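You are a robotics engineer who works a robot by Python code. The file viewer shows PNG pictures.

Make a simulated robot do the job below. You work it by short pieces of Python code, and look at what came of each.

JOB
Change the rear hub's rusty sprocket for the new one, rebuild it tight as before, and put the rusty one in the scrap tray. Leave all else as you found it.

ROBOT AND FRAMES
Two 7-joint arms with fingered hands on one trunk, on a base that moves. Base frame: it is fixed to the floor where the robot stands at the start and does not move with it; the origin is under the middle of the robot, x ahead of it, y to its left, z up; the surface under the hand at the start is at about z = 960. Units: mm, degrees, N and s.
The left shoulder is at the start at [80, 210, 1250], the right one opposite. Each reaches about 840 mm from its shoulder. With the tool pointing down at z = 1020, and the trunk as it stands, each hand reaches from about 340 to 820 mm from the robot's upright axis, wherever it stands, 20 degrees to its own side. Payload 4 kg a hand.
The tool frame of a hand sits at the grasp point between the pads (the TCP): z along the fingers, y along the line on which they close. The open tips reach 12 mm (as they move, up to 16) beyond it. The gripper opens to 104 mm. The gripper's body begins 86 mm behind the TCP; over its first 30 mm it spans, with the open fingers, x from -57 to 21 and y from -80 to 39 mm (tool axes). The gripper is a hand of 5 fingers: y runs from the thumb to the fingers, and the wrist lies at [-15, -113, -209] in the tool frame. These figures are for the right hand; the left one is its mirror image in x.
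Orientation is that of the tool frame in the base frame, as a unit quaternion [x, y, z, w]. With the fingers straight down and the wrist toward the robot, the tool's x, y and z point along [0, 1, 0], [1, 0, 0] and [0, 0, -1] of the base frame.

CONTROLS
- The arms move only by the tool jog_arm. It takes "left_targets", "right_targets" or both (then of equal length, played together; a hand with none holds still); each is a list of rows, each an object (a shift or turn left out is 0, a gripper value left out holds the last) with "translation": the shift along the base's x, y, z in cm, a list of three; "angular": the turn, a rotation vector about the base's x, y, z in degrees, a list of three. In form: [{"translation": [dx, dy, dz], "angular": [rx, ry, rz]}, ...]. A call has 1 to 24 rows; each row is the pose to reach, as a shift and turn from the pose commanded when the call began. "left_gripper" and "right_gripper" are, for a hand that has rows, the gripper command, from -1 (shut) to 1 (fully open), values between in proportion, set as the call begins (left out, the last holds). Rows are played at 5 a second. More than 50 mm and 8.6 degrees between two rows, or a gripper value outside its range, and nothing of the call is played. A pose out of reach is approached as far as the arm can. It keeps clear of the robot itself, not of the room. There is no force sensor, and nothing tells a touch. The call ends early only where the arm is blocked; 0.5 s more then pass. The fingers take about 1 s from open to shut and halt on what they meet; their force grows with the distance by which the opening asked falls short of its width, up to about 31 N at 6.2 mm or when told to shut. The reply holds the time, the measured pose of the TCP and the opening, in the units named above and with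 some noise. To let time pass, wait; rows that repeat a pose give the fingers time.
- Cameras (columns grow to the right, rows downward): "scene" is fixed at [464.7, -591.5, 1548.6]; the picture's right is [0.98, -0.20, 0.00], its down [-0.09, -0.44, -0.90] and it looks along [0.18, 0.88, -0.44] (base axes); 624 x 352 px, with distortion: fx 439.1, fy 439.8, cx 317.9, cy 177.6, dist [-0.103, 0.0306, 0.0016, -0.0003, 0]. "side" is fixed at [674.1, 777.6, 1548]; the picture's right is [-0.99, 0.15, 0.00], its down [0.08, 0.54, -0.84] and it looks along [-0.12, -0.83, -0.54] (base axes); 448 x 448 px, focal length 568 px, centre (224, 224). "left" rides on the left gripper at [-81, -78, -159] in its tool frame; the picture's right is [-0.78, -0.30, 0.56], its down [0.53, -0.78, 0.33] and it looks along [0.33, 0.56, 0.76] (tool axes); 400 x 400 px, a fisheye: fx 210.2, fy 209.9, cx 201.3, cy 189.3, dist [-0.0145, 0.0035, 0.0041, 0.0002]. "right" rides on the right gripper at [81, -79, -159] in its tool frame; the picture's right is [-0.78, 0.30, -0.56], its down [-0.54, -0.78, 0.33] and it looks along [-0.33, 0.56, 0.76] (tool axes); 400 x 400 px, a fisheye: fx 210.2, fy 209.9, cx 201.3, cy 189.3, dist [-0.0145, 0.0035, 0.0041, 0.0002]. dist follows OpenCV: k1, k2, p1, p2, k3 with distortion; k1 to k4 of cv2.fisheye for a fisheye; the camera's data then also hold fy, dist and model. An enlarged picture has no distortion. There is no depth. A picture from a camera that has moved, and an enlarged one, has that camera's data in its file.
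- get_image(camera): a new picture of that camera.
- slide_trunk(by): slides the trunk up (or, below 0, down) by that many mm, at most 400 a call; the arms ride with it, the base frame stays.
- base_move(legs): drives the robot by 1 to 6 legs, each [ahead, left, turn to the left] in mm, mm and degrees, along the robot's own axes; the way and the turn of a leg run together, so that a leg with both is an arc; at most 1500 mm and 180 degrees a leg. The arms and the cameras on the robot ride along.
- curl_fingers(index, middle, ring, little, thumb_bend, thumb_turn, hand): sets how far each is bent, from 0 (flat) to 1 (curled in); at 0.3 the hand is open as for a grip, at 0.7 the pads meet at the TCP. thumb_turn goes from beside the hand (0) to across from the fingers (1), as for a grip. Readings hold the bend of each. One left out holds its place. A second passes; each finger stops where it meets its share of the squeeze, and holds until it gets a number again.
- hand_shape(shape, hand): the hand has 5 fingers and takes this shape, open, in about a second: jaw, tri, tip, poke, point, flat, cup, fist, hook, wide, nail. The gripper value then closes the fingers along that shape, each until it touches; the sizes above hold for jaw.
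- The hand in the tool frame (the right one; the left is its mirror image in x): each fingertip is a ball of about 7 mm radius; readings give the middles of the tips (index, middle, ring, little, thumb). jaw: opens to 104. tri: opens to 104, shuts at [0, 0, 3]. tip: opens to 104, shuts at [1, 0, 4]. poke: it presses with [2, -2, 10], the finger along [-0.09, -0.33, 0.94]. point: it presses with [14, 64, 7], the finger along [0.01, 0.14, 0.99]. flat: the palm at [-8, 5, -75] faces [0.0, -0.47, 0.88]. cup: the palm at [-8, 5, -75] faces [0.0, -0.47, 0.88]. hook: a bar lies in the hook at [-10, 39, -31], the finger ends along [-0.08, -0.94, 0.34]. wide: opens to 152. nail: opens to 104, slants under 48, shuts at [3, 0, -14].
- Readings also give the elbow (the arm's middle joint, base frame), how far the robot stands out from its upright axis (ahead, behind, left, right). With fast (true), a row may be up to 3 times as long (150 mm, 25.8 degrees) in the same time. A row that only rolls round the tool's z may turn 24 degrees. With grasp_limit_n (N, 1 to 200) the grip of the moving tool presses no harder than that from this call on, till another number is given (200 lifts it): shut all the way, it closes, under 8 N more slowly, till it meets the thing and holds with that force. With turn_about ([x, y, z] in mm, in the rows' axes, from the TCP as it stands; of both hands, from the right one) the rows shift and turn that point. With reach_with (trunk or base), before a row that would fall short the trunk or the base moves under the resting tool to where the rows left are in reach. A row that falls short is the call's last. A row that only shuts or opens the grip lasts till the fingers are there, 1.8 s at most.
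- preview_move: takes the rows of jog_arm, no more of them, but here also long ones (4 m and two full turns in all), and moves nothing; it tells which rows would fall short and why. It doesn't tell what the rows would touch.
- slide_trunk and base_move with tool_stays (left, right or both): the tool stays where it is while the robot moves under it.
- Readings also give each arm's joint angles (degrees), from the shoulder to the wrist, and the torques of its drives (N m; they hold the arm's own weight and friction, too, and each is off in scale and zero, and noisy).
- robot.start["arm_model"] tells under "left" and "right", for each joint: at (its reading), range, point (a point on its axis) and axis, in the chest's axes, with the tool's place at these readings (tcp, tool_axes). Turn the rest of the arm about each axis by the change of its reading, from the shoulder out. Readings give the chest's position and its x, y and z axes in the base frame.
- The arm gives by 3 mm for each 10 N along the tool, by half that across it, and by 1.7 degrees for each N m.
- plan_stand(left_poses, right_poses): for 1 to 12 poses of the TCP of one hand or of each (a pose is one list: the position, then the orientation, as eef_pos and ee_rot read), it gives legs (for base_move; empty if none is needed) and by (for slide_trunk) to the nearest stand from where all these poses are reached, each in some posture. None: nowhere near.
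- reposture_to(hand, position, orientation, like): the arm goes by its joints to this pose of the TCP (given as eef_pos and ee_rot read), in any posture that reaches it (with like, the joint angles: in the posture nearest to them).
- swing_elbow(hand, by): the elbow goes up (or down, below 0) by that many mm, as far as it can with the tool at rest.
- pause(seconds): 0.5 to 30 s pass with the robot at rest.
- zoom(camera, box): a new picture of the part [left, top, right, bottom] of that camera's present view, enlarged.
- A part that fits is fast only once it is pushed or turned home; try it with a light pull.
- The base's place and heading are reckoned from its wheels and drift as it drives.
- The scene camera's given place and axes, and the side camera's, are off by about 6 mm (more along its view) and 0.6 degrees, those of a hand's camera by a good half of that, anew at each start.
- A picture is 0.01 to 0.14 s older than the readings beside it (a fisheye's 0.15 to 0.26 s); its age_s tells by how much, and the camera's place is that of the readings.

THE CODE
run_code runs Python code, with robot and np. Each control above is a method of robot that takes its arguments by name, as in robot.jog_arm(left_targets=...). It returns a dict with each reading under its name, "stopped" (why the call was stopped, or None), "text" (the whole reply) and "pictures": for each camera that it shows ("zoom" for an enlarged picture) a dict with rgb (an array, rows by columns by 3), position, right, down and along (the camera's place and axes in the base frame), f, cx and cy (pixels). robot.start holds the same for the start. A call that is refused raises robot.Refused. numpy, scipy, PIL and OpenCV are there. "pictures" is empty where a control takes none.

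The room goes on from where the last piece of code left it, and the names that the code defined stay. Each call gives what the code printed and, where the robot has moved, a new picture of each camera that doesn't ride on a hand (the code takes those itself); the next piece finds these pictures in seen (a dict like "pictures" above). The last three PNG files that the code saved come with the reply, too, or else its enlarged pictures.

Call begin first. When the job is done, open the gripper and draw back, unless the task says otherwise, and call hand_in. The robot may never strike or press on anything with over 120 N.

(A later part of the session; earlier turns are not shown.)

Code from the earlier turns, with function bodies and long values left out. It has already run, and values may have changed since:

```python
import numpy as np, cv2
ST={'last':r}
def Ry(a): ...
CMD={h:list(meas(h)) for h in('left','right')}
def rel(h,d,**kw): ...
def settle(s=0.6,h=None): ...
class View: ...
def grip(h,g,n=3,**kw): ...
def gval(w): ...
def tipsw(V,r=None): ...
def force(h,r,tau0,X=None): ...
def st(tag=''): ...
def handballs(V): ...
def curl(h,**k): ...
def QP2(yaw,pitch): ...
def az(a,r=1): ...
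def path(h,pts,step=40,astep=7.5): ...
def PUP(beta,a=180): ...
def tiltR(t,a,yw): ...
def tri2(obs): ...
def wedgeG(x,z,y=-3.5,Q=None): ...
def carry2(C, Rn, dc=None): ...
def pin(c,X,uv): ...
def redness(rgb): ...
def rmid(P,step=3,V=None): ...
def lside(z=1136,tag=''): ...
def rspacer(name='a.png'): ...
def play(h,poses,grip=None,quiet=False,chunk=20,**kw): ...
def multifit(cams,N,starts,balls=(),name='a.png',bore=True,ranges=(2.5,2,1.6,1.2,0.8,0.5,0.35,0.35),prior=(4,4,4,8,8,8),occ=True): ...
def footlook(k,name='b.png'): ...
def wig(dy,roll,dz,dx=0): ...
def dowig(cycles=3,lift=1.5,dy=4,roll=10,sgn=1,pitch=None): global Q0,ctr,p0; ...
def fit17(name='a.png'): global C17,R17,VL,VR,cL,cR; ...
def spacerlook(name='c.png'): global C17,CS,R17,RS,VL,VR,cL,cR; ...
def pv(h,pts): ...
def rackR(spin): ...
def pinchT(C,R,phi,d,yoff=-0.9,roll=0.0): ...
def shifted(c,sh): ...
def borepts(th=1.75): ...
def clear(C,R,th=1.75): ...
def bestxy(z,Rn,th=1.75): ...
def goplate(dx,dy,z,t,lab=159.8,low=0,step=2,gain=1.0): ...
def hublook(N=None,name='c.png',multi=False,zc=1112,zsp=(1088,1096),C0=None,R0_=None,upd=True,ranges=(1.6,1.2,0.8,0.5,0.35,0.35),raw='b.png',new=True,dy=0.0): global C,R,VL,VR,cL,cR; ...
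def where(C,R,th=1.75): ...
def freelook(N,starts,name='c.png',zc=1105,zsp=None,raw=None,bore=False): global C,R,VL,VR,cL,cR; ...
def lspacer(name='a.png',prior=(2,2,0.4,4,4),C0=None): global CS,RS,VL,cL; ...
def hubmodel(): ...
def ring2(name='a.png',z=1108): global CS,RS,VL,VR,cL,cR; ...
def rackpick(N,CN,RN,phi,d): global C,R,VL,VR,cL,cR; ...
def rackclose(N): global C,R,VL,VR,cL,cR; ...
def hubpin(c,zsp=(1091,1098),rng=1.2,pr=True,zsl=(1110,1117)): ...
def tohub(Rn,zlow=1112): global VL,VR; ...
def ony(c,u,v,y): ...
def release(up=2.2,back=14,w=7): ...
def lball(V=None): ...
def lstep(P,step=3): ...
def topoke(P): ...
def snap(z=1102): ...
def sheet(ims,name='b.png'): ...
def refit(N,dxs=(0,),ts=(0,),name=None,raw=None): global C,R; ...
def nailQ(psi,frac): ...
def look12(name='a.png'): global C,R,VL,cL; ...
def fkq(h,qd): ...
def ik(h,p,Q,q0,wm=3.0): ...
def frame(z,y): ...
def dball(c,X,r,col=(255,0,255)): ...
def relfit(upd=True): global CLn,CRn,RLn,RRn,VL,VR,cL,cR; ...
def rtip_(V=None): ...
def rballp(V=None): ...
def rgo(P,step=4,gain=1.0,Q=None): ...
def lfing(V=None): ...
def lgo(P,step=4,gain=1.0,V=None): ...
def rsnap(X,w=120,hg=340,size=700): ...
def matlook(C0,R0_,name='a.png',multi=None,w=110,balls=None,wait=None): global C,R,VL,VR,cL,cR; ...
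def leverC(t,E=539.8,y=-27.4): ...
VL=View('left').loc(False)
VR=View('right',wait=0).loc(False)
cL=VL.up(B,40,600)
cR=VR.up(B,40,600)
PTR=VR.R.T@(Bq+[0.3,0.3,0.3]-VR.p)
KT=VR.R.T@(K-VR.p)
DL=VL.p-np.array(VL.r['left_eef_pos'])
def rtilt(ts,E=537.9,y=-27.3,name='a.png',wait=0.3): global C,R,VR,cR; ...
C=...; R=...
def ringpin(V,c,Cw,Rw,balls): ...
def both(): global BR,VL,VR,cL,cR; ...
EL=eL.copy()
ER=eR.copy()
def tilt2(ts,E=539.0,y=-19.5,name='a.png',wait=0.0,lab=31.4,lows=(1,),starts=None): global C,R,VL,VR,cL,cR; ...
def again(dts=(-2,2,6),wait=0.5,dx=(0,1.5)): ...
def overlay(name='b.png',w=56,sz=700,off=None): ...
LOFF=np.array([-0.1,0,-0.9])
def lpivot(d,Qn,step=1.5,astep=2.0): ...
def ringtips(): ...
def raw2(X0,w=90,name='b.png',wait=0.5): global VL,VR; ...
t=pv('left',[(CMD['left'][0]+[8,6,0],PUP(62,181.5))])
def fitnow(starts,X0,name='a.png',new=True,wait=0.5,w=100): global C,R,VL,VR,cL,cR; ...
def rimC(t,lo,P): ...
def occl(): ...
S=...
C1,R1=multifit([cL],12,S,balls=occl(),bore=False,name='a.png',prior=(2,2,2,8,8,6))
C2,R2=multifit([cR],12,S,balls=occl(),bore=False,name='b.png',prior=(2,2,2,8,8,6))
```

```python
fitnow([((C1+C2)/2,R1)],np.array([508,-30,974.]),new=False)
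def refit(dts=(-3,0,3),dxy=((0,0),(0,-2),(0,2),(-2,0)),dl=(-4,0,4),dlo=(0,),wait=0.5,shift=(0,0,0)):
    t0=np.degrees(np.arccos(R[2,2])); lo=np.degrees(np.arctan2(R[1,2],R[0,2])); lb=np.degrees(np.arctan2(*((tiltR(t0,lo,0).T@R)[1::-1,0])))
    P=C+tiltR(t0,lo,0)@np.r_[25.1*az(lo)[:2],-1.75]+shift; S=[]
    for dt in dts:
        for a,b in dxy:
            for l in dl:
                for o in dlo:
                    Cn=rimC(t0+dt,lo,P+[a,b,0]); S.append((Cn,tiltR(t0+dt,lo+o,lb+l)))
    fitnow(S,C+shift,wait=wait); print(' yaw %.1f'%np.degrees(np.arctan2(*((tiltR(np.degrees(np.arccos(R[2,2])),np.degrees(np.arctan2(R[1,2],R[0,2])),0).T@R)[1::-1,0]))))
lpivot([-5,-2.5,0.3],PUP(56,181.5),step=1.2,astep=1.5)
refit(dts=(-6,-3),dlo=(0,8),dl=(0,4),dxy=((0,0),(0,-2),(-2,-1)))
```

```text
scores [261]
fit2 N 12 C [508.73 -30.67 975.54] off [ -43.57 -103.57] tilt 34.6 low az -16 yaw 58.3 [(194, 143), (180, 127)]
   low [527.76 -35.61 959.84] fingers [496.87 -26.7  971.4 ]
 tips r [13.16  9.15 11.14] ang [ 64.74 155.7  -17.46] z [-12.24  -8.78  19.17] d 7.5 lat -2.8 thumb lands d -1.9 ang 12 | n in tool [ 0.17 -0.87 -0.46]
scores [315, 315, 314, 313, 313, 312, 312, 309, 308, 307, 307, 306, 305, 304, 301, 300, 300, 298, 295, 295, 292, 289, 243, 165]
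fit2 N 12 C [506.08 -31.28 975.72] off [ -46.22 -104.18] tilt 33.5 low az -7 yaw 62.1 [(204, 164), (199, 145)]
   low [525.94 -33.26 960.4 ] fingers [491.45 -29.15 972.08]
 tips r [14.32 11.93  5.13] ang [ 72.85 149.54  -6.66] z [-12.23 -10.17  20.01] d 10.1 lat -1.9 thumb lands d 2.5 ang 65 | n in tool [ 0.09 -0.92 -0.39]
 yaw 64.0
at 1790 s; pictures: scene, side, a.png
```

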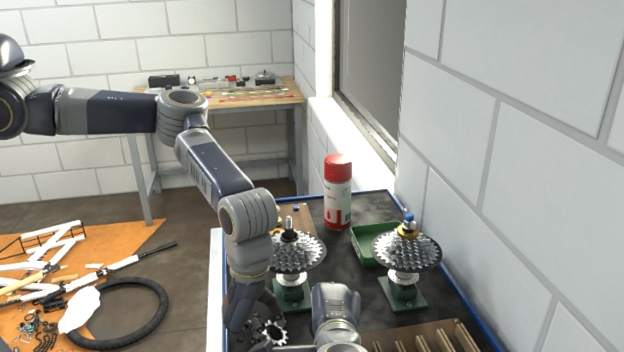

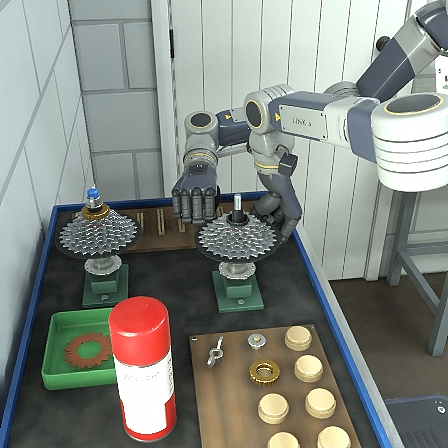

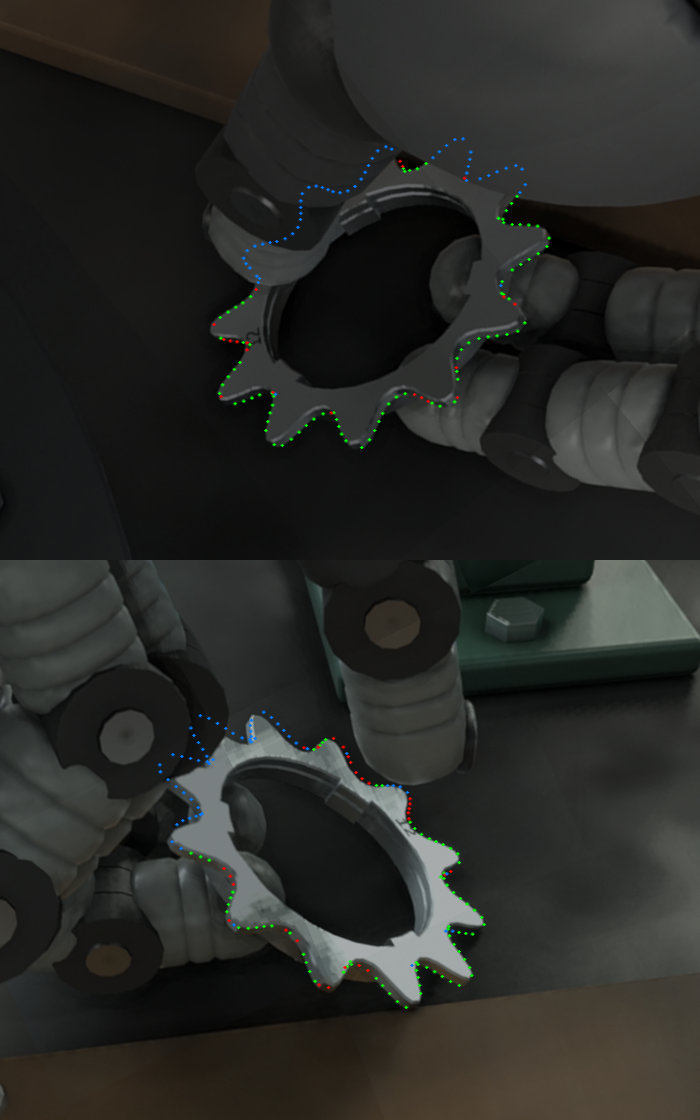

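```python
rel('right',[10,0,0],step=10,quiet=True)
print(pv('left',[(CMD['left'][0]+[12,0,-4],PUP(69,181.5))]))
lpivot([9,1,-0.8],PUP(68,181.5),step=1.5,astep=2); st()
rel('left',[-6,-0.5,0],step=1.2,quiet=True)
refit(dts=(-6,-3),dlo=(0,6),dl=(-3,2),dxy=((0,0),(-2,0),(2,0),(-4,0)),shift=(7,0.5,0))
```

```text
every row is in reach
 pos [513.3 -27.2 980.8] err [ 1.35 -2.24  0.49] rot [-0.23  0.22  0.11] w 17.2 [[-7.6, 16.8, 3.7], [8.9, 16.0, 3.9], [0.6, -17.5, 3.5]] F [ 1.31  0.12 -2.4 ] t7 -0.05
scores [222, 221, 221, 218, 186, 186, 184, 183, 181, 180, 167, 143, 138, 136, 135, 133, 123, 118, 118, 112, 111, 110, 109, 106, 105, 105, 103, 103, 102, 102, 101, 98]
fit2 N 12 C [514.44 -30.49 973.59] off [ -37.86 -103.39] tilt 29.2 low az 3 yaw 58.8 [(93, 59), (183, 169)]
   low [529.98 -28.92 959.52] fingers [495.07 -27.84 970.81]
 tips r [19.6  15.94  6.35] ang [ 85.3  139.5  -29.81] z [-11.94 -11.65  14.78] d 15.3 lat -3.9 thumb lands d 0.3 ang 38 | n in tool [-0.01 -0.78 -0.63]
 yaw 60.2
at 1795 s; pictures: scene, side, a.png
```

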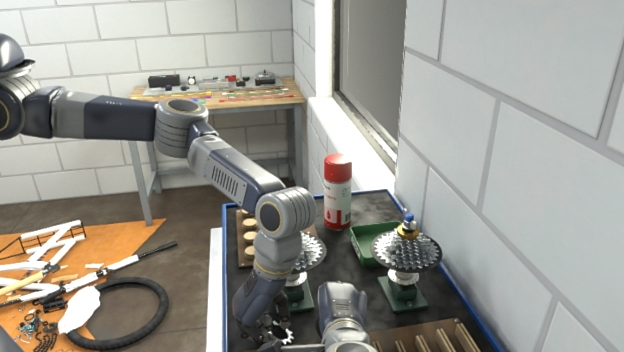

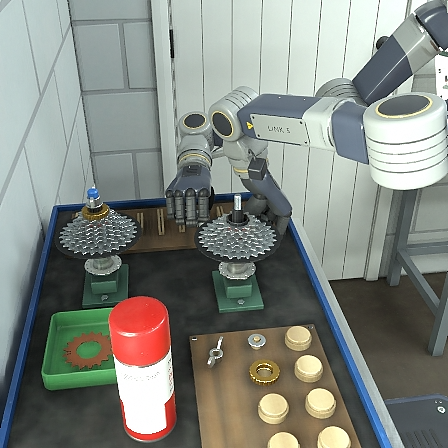

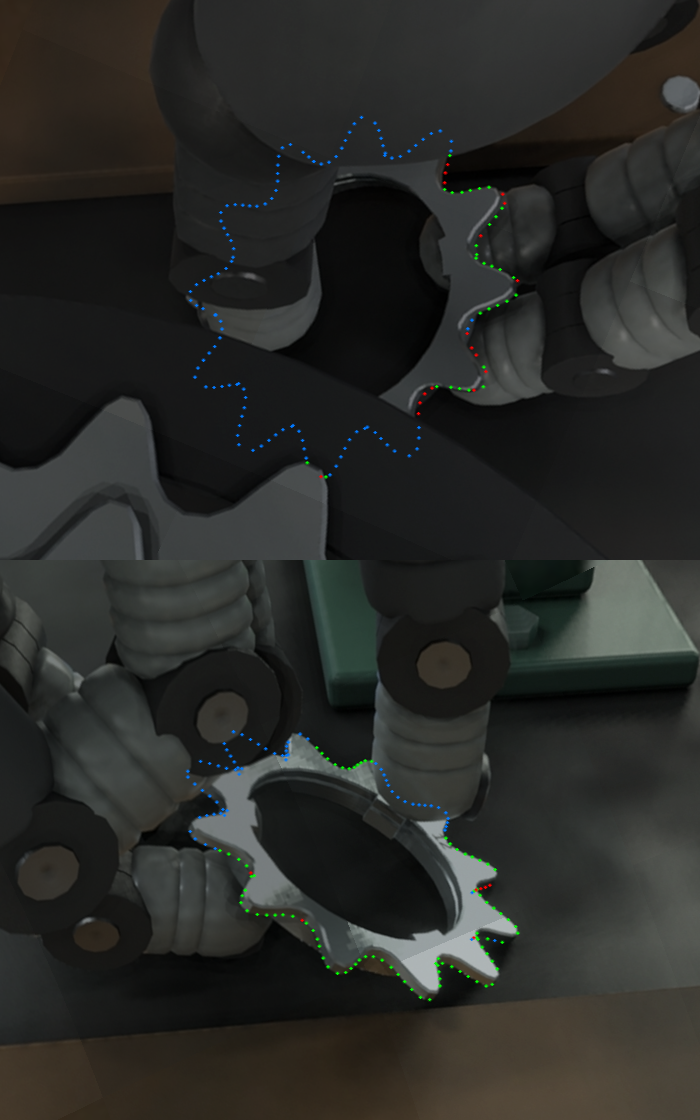

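```python
lpivot([1.0,-1.5,4.0],PUP(64,181),step=1.2,astep=2)
lpivot([-0.3,-4.0,3.3],PUP(40,180),step=1.2,astep=3); st()
refit(dts=(6,9,12),dlo=(0,),dl=(2,7),dxy=((0,-3),(-2,-3),(0,-1),(-2,-5)),shift=(0,0,0)); o1,o2=overlay(off=LOFF)
```

```text
pos [500.7 -32.9 994. ] err [ 0.18 -1.58  1.05] rot [-0.25  0.31  0.15] w 17.2 [[-7.6, 16.8, 3.7], [8.9, 16.0, 3.9], [0.6, -17.5, 3.5]] F [-0.01  0.17 -0.7 ] t7 -0.07
scores [230, 213, 206, 204, 199, 189, 189, 189, 186, 184, 179, 173, 165, 164, 163, 160, 156, 155, 154, 154, 152, 151, 150, 137]
fit2 N 12 C [519.39 -31.87 972.96] off [ -32.91 -104.77] tilt 41.4 low az -1 yaw 61.1 [(167, 110), (200, 128)]
   low [537.08 -32.18 955.06] fingers [494.94 -33.42 978.97]
 tips r [23.35 24.37 23.32] ang [ 99.37 139.74 118.63] z [-12.13 -11.12  22.26] d 22.3 lat 1.5 thumb lands d 23.0 ang 119 | n in tool [ 0.01 -1.    0.02]
 yaw 64.0
at 1799 s; pictures: scene, side, a.png, b.png
```

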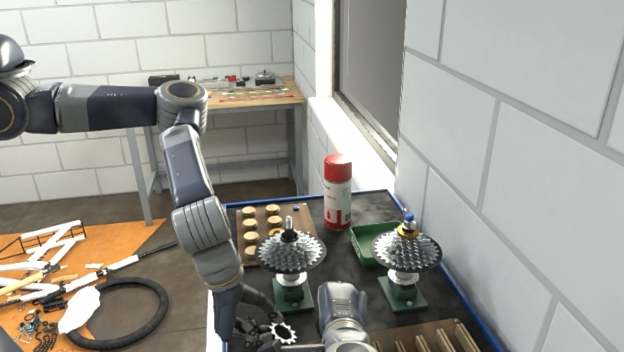

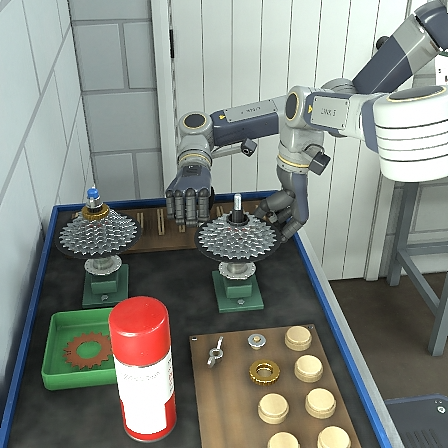

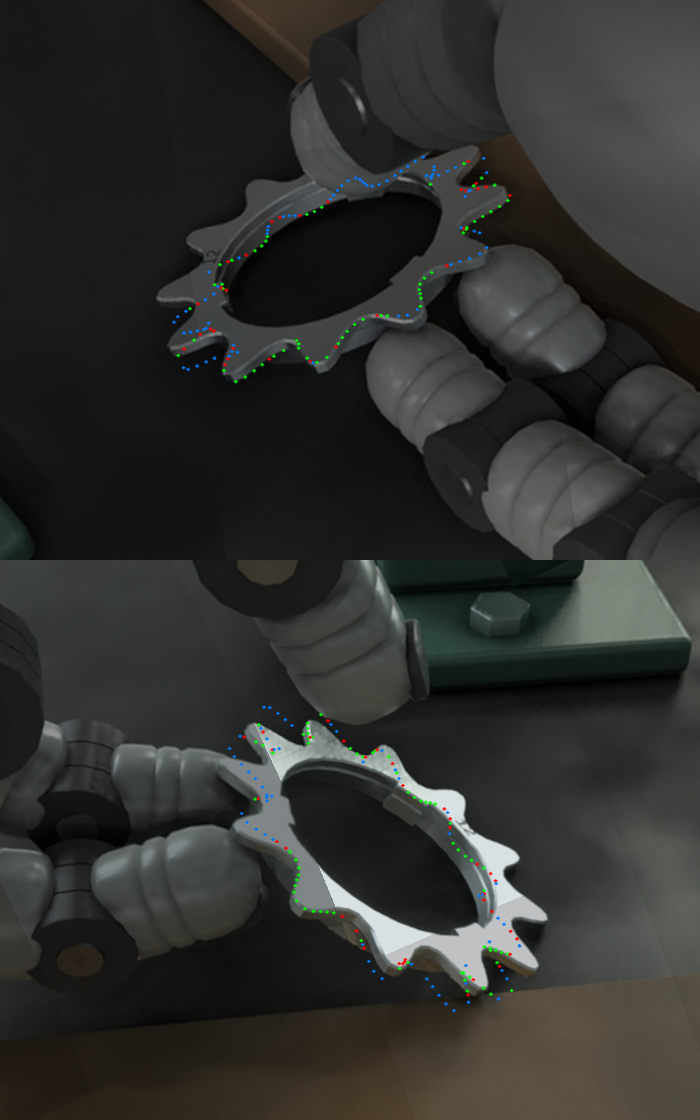

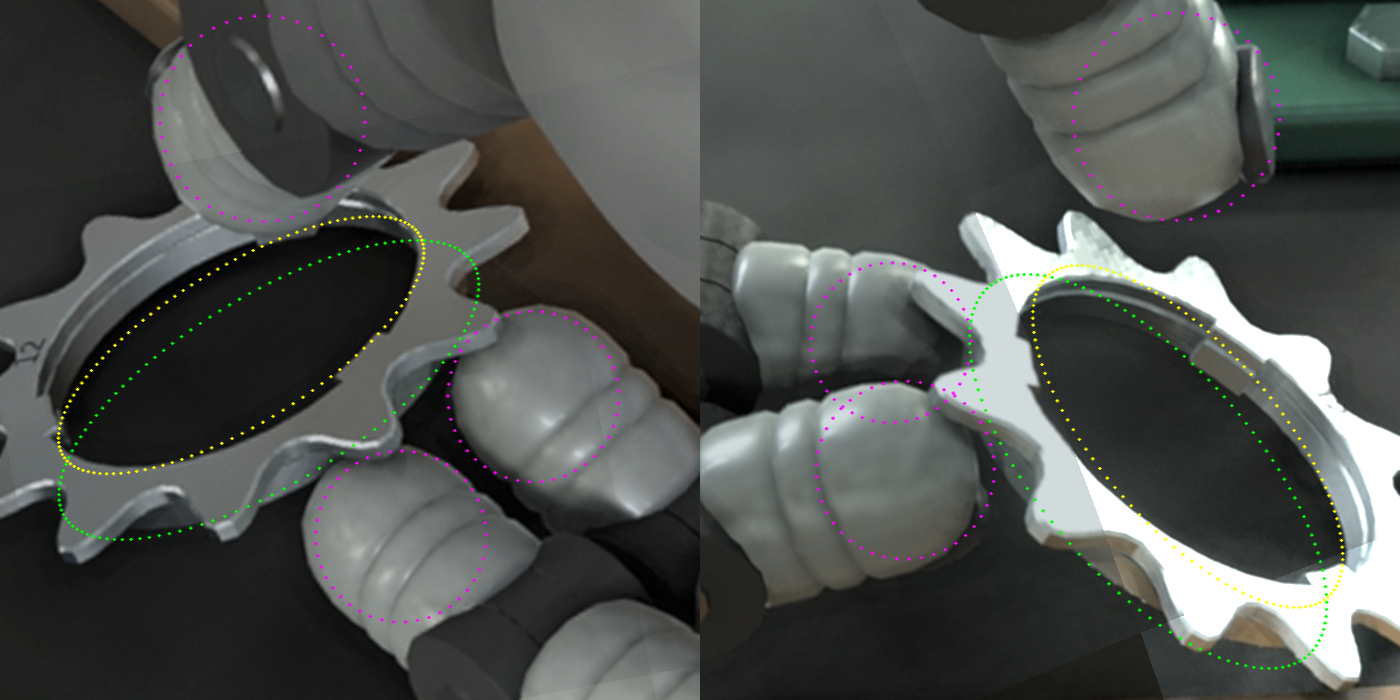

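```python
S=[(rimC(t,lo,[x,y,960.2]),tiltR(t,lo,lb)) for t in (29,32) for lo in (-3,4) for x,y in ((541,-32),(543,-32),(542,-34.5)) for lb in (59,65)]
fitnow(S,np.array([519,-32,974.]),new=False); o1,o2=overlay(off=LOFF)
```

```text
scores [358, 358, 358, 358, 358, 357, 357, 357, 356, 356, 355, 354, 353, 352, 313, 312, 307, 279, 277, 275, 268, 224, 214, 199]
fit2 N 12 C [520.87 -31.62 975.03] off [ -31.43 -104.52] tilt 30.3 low az 2 yaw 63.3 [(224, 211), (174, 144)]
   low [536.23 -31.87 960.68] fingers [494.94 -33.42 978.97]
 tips r [25.42 26.16 18.95] ang [100.28 137.6  121.9 ] z [-9.95 -9.48 23.73] d 24.4 lat 1.2 thumb lands d 21.7 ang 120 | n in tool [-0.02 -0.98 -0.17]
at 1799 s; pictures: a.png, b.png
```

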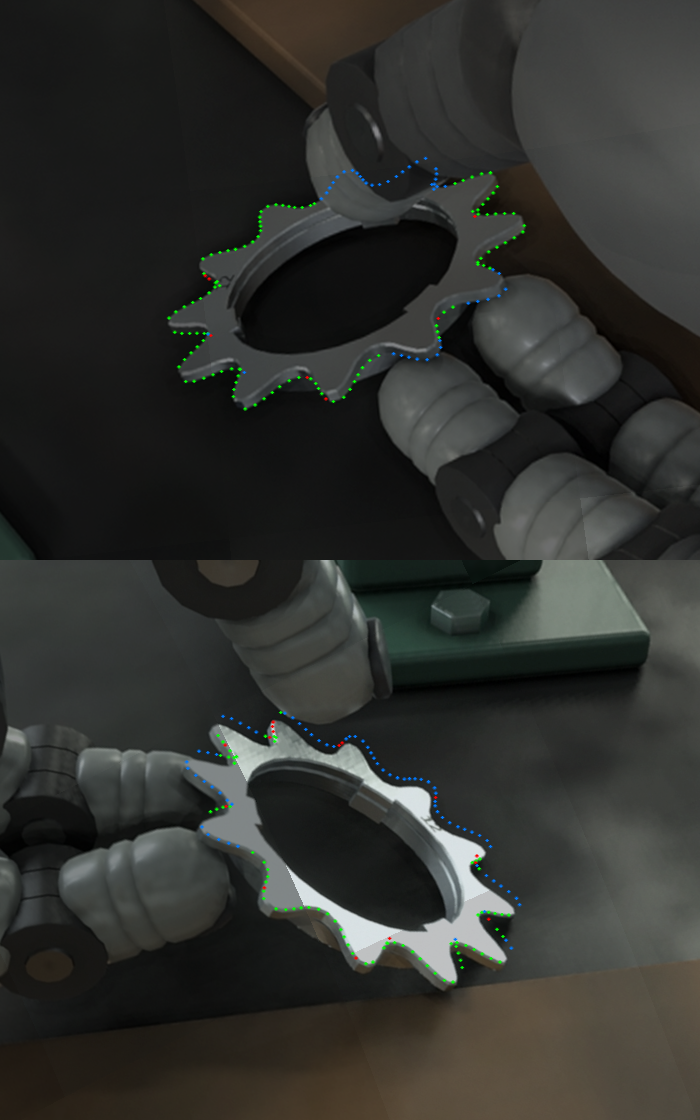

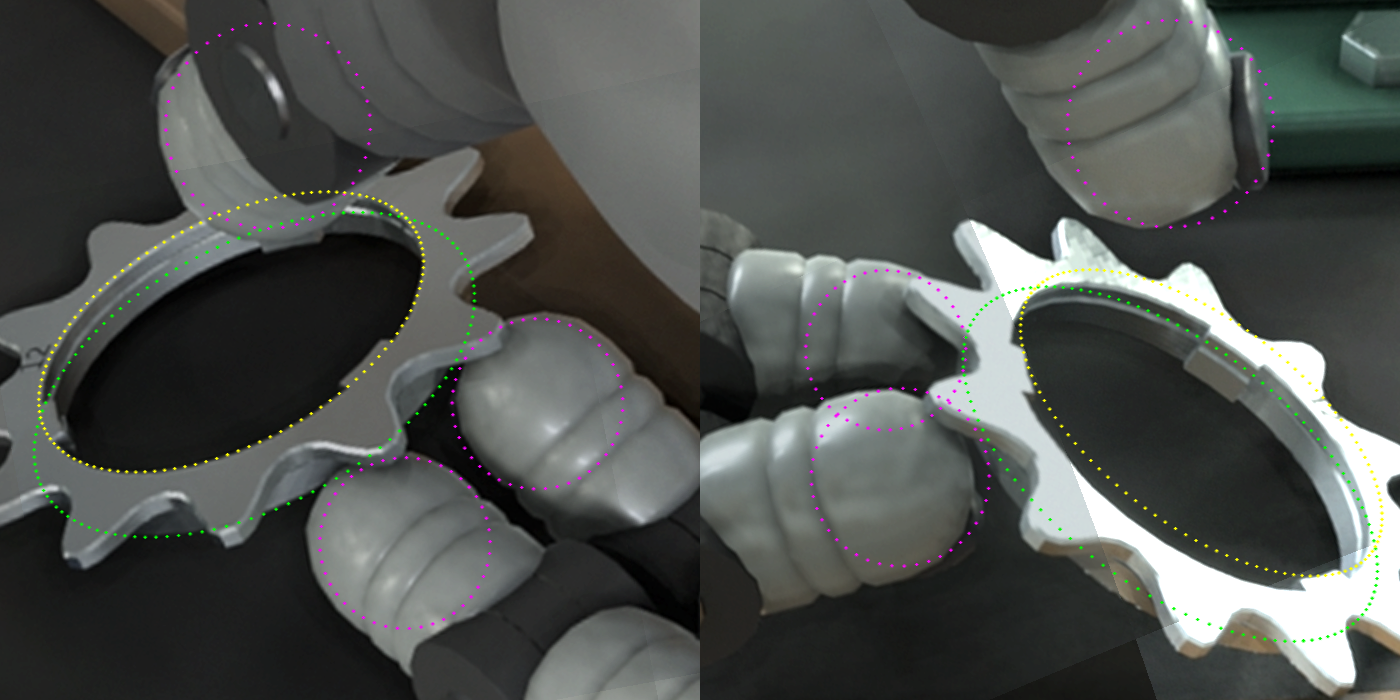

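```python
QD4=Ry(7)@QP2(74,-26); print('MCP',np.array([546,-31,967.8])+QD4@(KT-PTR))
play('right',path('right',[(np.array([560,-31,990.])-QD4@PTR,QD4),(np.array([552,-32,976.])-QD4@PTR,QD4)],step=10,astep=4),quiet=True)
tauR=np.array(ST['last']['right_joint torques'])
rgo([549.5,-31,968.3],step=3); rgo([546.6,-31,968.0],step=1.5); print(force('right',ST['last'],tauR))
rel('left',[3,0.5,-2.0],step=1.2,quiet=True); rel('left',[3,0.3,0],step=1.2,quiet=True)
refit(dts=(2,5),dl=(-3,2),dxy=((0,0),(1.5,0),(-1.5,0),(0,1.5))); o1,o2=overlay(off=LOFF); print(VR.p+VR.R@PTR,force('right',ST['last'],tauR))
```

```text
MCP [ 532.22  -95.01 1000.55]
 rball [551.19 -31.66 977.24] e [-1.69  0.66 -8.94]
 rball [549.19 -29.73 969.28] e [-2.59 -1.27 -1.28]
[ 0.04 -0.22  0.44]
scores [334, 333, 328, 328, 326, 323, 322, 322, 319, 319, 319, 317, 315, 258, 179, 174]
fit2 N 12 C [523.37 -32.25 975.64] off [ -28.93 -105.15] tilt 35.3 low az 2 yaw 62.7 [(209, 175), (193, 159)]
   low [542.84 -32.46 959.71] fingers [501.52 -32.68 976.08]
 tips r [19.88 19.87 15.45] ang [ 91.63 140.71 117.6 ] z [-12.58 -11.99  21.51] d 18.1 lat -0.0 thumb lands d 16.7 ang 117 | n in tool [-0.01 -1.   -0.09]
 yaw 64.9
[546.71 -32.05 967.93] [0.27 0.36 0.21]
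at 1806 s; pictures: scene, side, a.png, b.png
```

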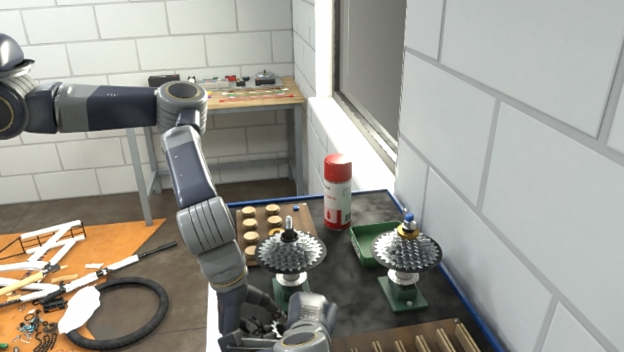

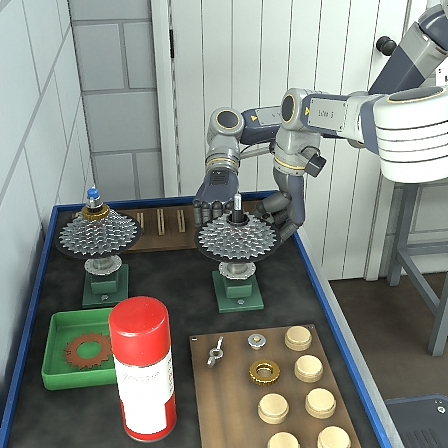

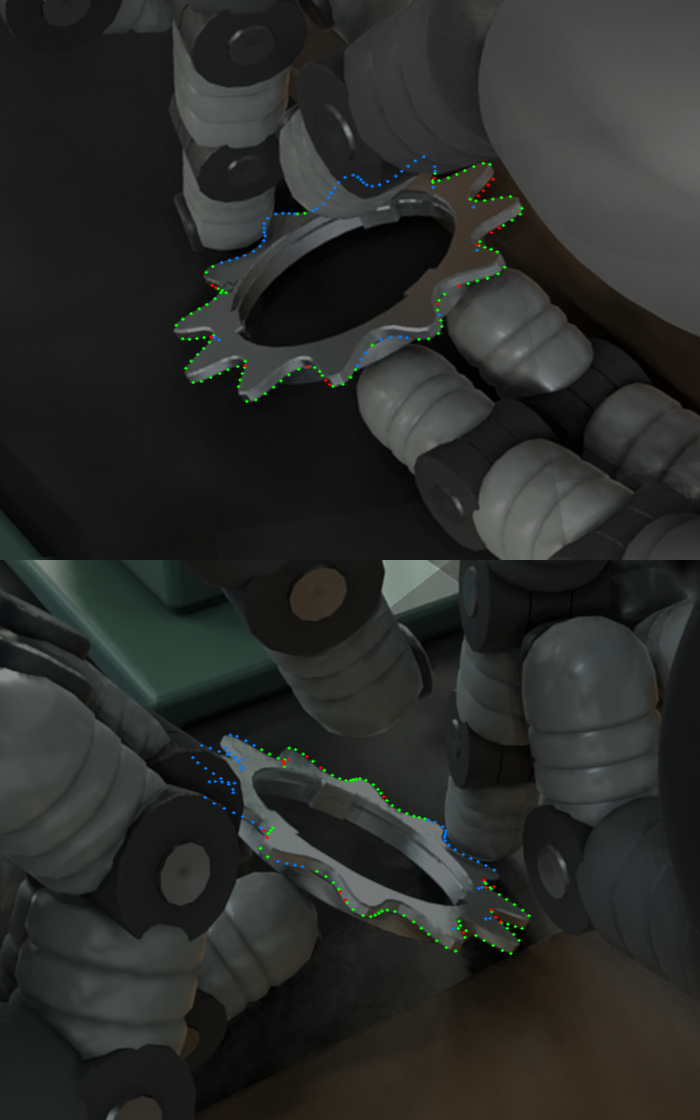

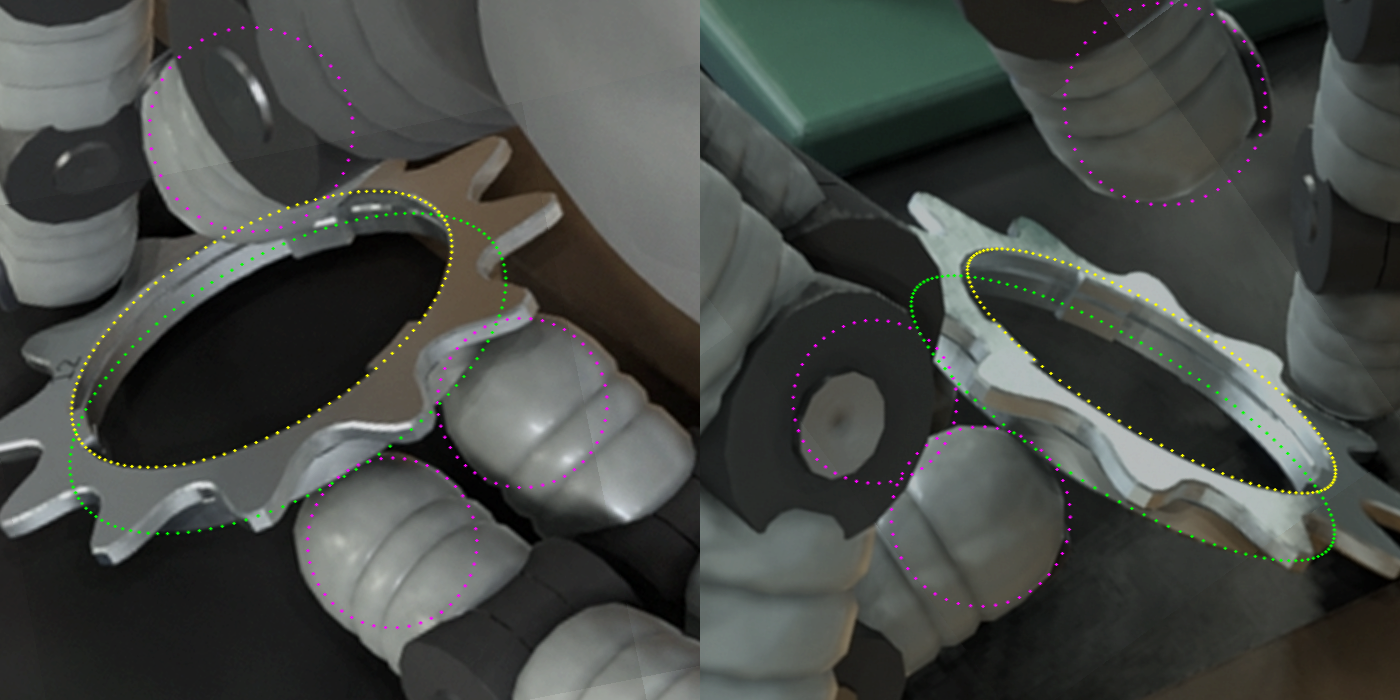

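```python
print(ST['last']['left_bend'])
w,T=grip('left',gval(10.5),n=6,grasp_limit_n=5); print(w,T[[0,1,4]].tolist(),ST['last']['left_bend'])
b=ST['last']['left_bend']
T=curl('left',thumb_turn=b[5]-0.06); print(T[[0,1,4]].tolist(),ST['last']['left_bend'])
refit(dts=(3,6),dl=(0,),dxy=((0,0),(1,0),(-1,0))); o1,o2=overlay(off=LOFF); print(VL.r['left_fingertips'])
```

```text
[0.63, 0.63, 0.95, 0.96, 0.63, 1.0]
10.5 [[-9.6, 12.3, 4.2], [8.6, 12.8, 3.9], [-0.3, -13.2, 3.1]] [0.66, 0.66, 0.95, 0.96, 0.66, 1.0]
[[-9.6, 12.3, 4.2], [8.6, 12.8, 3.9], [-4.6, -13.4, 3.1]] [0.66, 0.66, 0.95, 0.96, 0.65, 0.99]
scores [299, 294, 291, 287, 284, 188]
fit2 N 12 C [524.47 -31.79 977.43] off [ -27.83 -104.69] tilt 40.5 low az 0 yaw 60.4 [(147, 123), (208, 158)]
   low [542.42 -32.62 959.81] fingers [504.16 -31.51 978.77]
 tips r [18.68 18.69 19.39] ang [ 86.67 144.97  94.65] z [-11.93 -12.41  14.57] d 16.3 lat 0.0 thumb lands d 18.1 ang 95 | n in tool [ 0. -1.  0.]
 yaw 63.1
[[-9.6, 12.3, 4.2], [8.6, 12.8, 3.9], [24.6, -7.3, -55.4], [36.1, -8.1, -62.4], [-7.5, -14.2, 2.5]]
at 1809 s; pictures: scene, side, a.png, b.png
```

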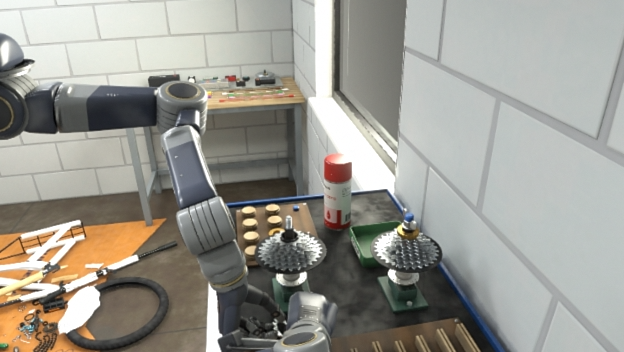

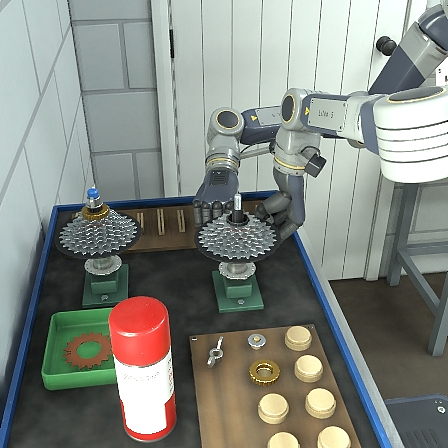

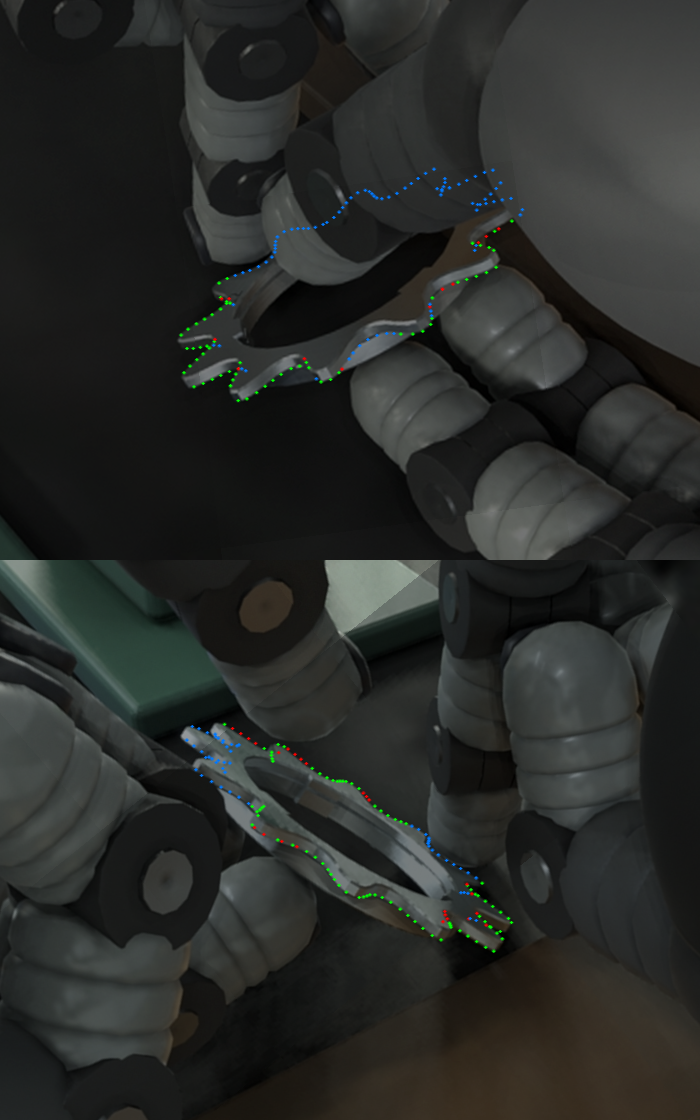

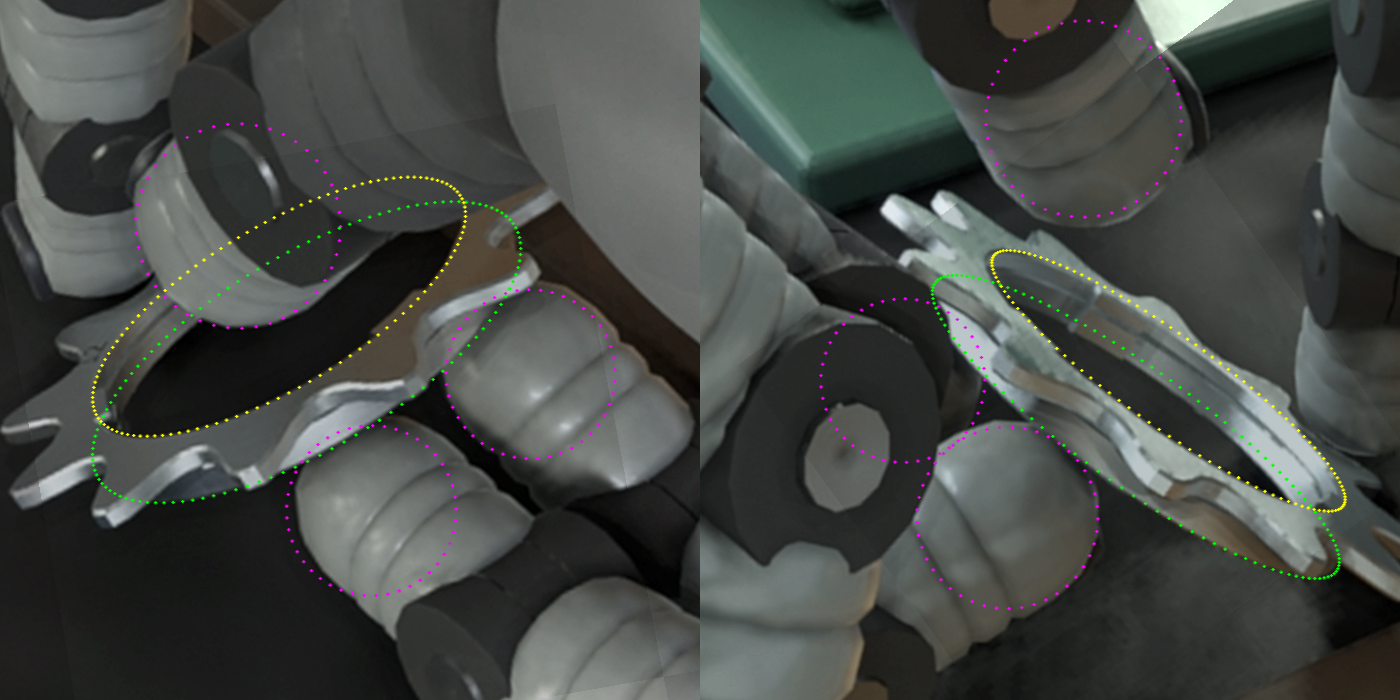

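```python
rel('left',[-0.5,0,0.4],quiet=True)
for tb in (0.685,0.70):
    T=curl('left',thumb_bend=tb); settle(0.5); print(tb,np.array(ST['last']['left_fingertips'])[[0,1,4]].tolist(),ST['last']['left_bend'])
refit(dts=(0,),dl=(0,),dxy=((0,0),(1,0),(-1,0)),wait=0); o1,o2=overlay(off=LOFF)
```

```text
0.685 [[-9.6, 12.3, 4.2], [8.6, 12.8, 3.9], [-7.8, -12.2, 3.2]] [0.66, 0.66, 0.95, 0.96, 0.66, 0.97]
0.7 [[-9.6, 12.3, 4.2], [8.6, 12.8, 3.9], [-7.4, -9.1, 2.6]] [0.66, 0.66, 0.95, 0.96, 0.68, 0.98]
scores [256, 245, 237]
fit2 N 12 C [524.4  -31.77 977.5 ] off [ -27.9  -104.67] tilt 40.4 low az 0 yaw 60.4 [(125, 101), (170, 154)]
   low [542.37 -32.59 959.91] fingers [504.04 -31.51 978.86]
 tips r [18.73 18.76 19.26] ang [ 86.8  144.91  94.87] z [-11.92 -12.39   9.48] d 16.4 lat 0.0 thumb lands d 18.0 ang 95 | n in tool [ 0. -1.  0.]
 yaw 63.2
at 1812 s; pictures: scene, side, a.png, b.png
```

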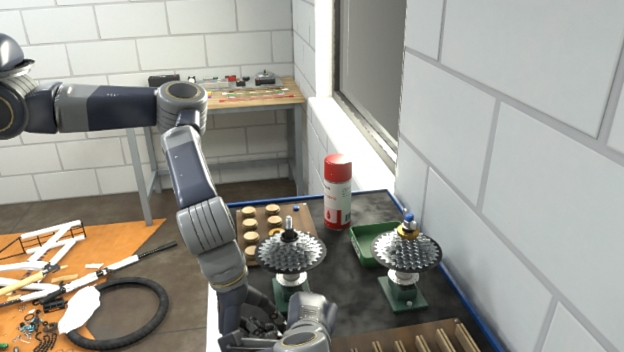

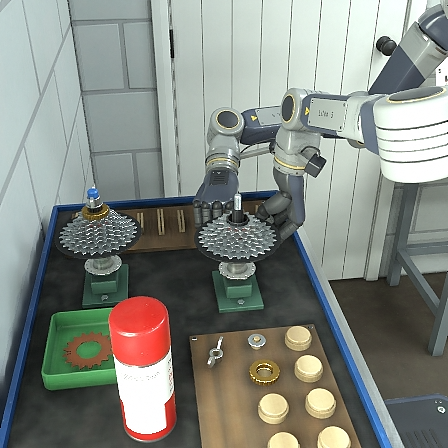

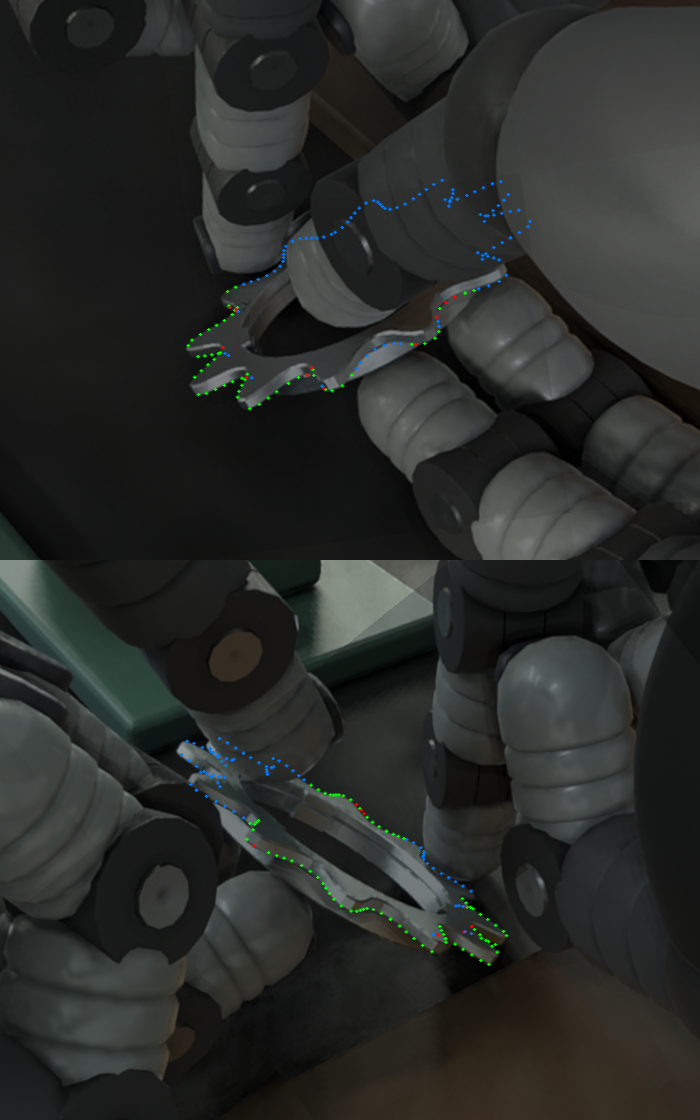

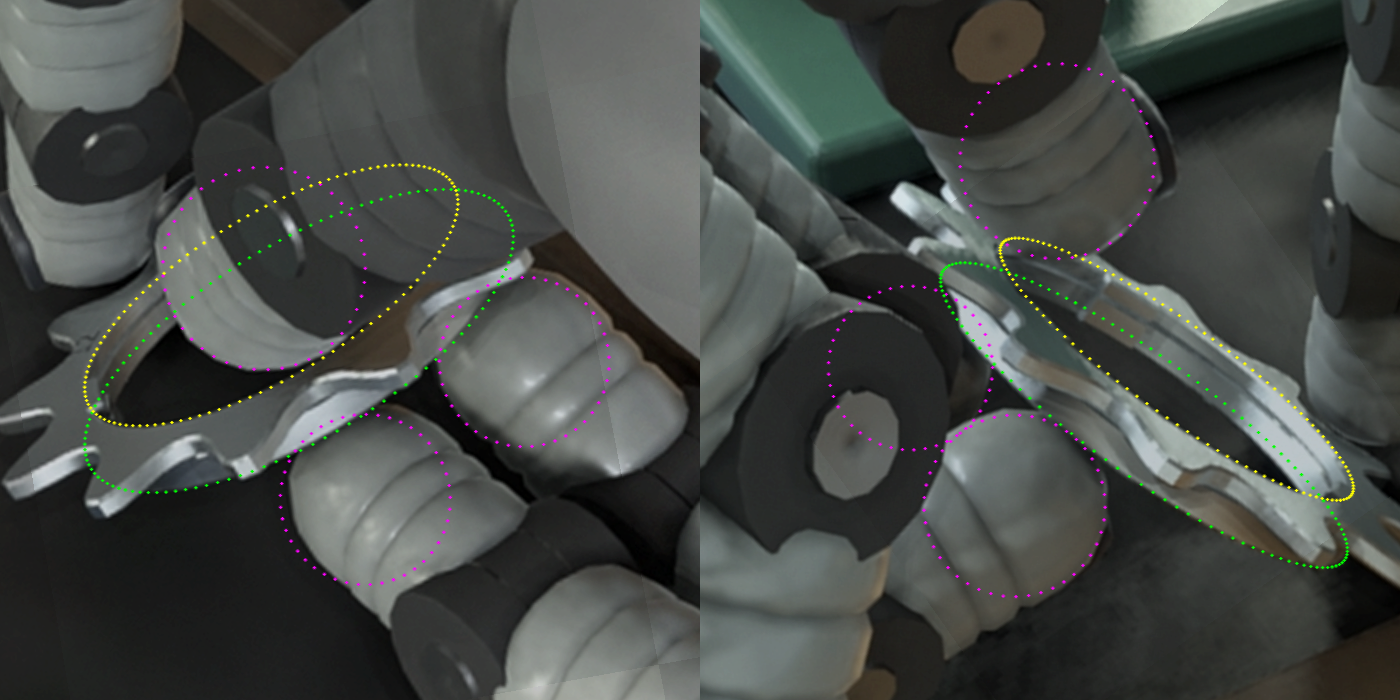

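```python
rel('left',[-0.5,0,0.4],quiet=True)
for tb in (0.714,0.726):
    T=curl('left',thumb_bend=tb); settle(0.5); print(tb,np.array(ST['last']['left_fingertips'])[[0,1,4]].tolist(),ST['last']['left_bend'],ST['last']['left_width'])
refit(dts=(-2,0,2),dl=(0,),dxy=((0,0),(-1,0)),wait=0); o1,o2=overlay(off=LOFF)
```

```text
0.714 [[-9.6, 12.3, 4.2], [8.6, 12.8, 3.9], [-7.1, -6.8, 3.7]] [0.66, 0.66, 0.95, 0.96, 0.71, 0.98] 4.6
0.726 [[-9.4, 13.4, 3.8], [8.6, 12.8, 3.9], [-9.0, -5.9, 1.4]] [0.65, 0.66, 0.95, 0.96, 0.72, 0.97] 4.1
scores [180, 180, 178, 167, 158, 153]
fit2 N 12 C [523.83 -32.58 978.27] off [ -28.47 -105.48] tilt 39.7 low az 4 yaw 58.2 [(93, 71), (153, 105)]
   low [541.91 -30.52 960.9 ] fingers [503.05 -31.54 980.08]
 tips r [20.17 18.68 21.53] ang [ 88.55 143.63  94.29] z [-11.74 -11.87   7.55] d 17.1 lat -1.6 thumb lands d 19.4 ang 94 | n in tool [-0.04 -1.   -0.01]
 yaw 60.8
at 1816 s; pictures: scene, side, a.png, b.png
```

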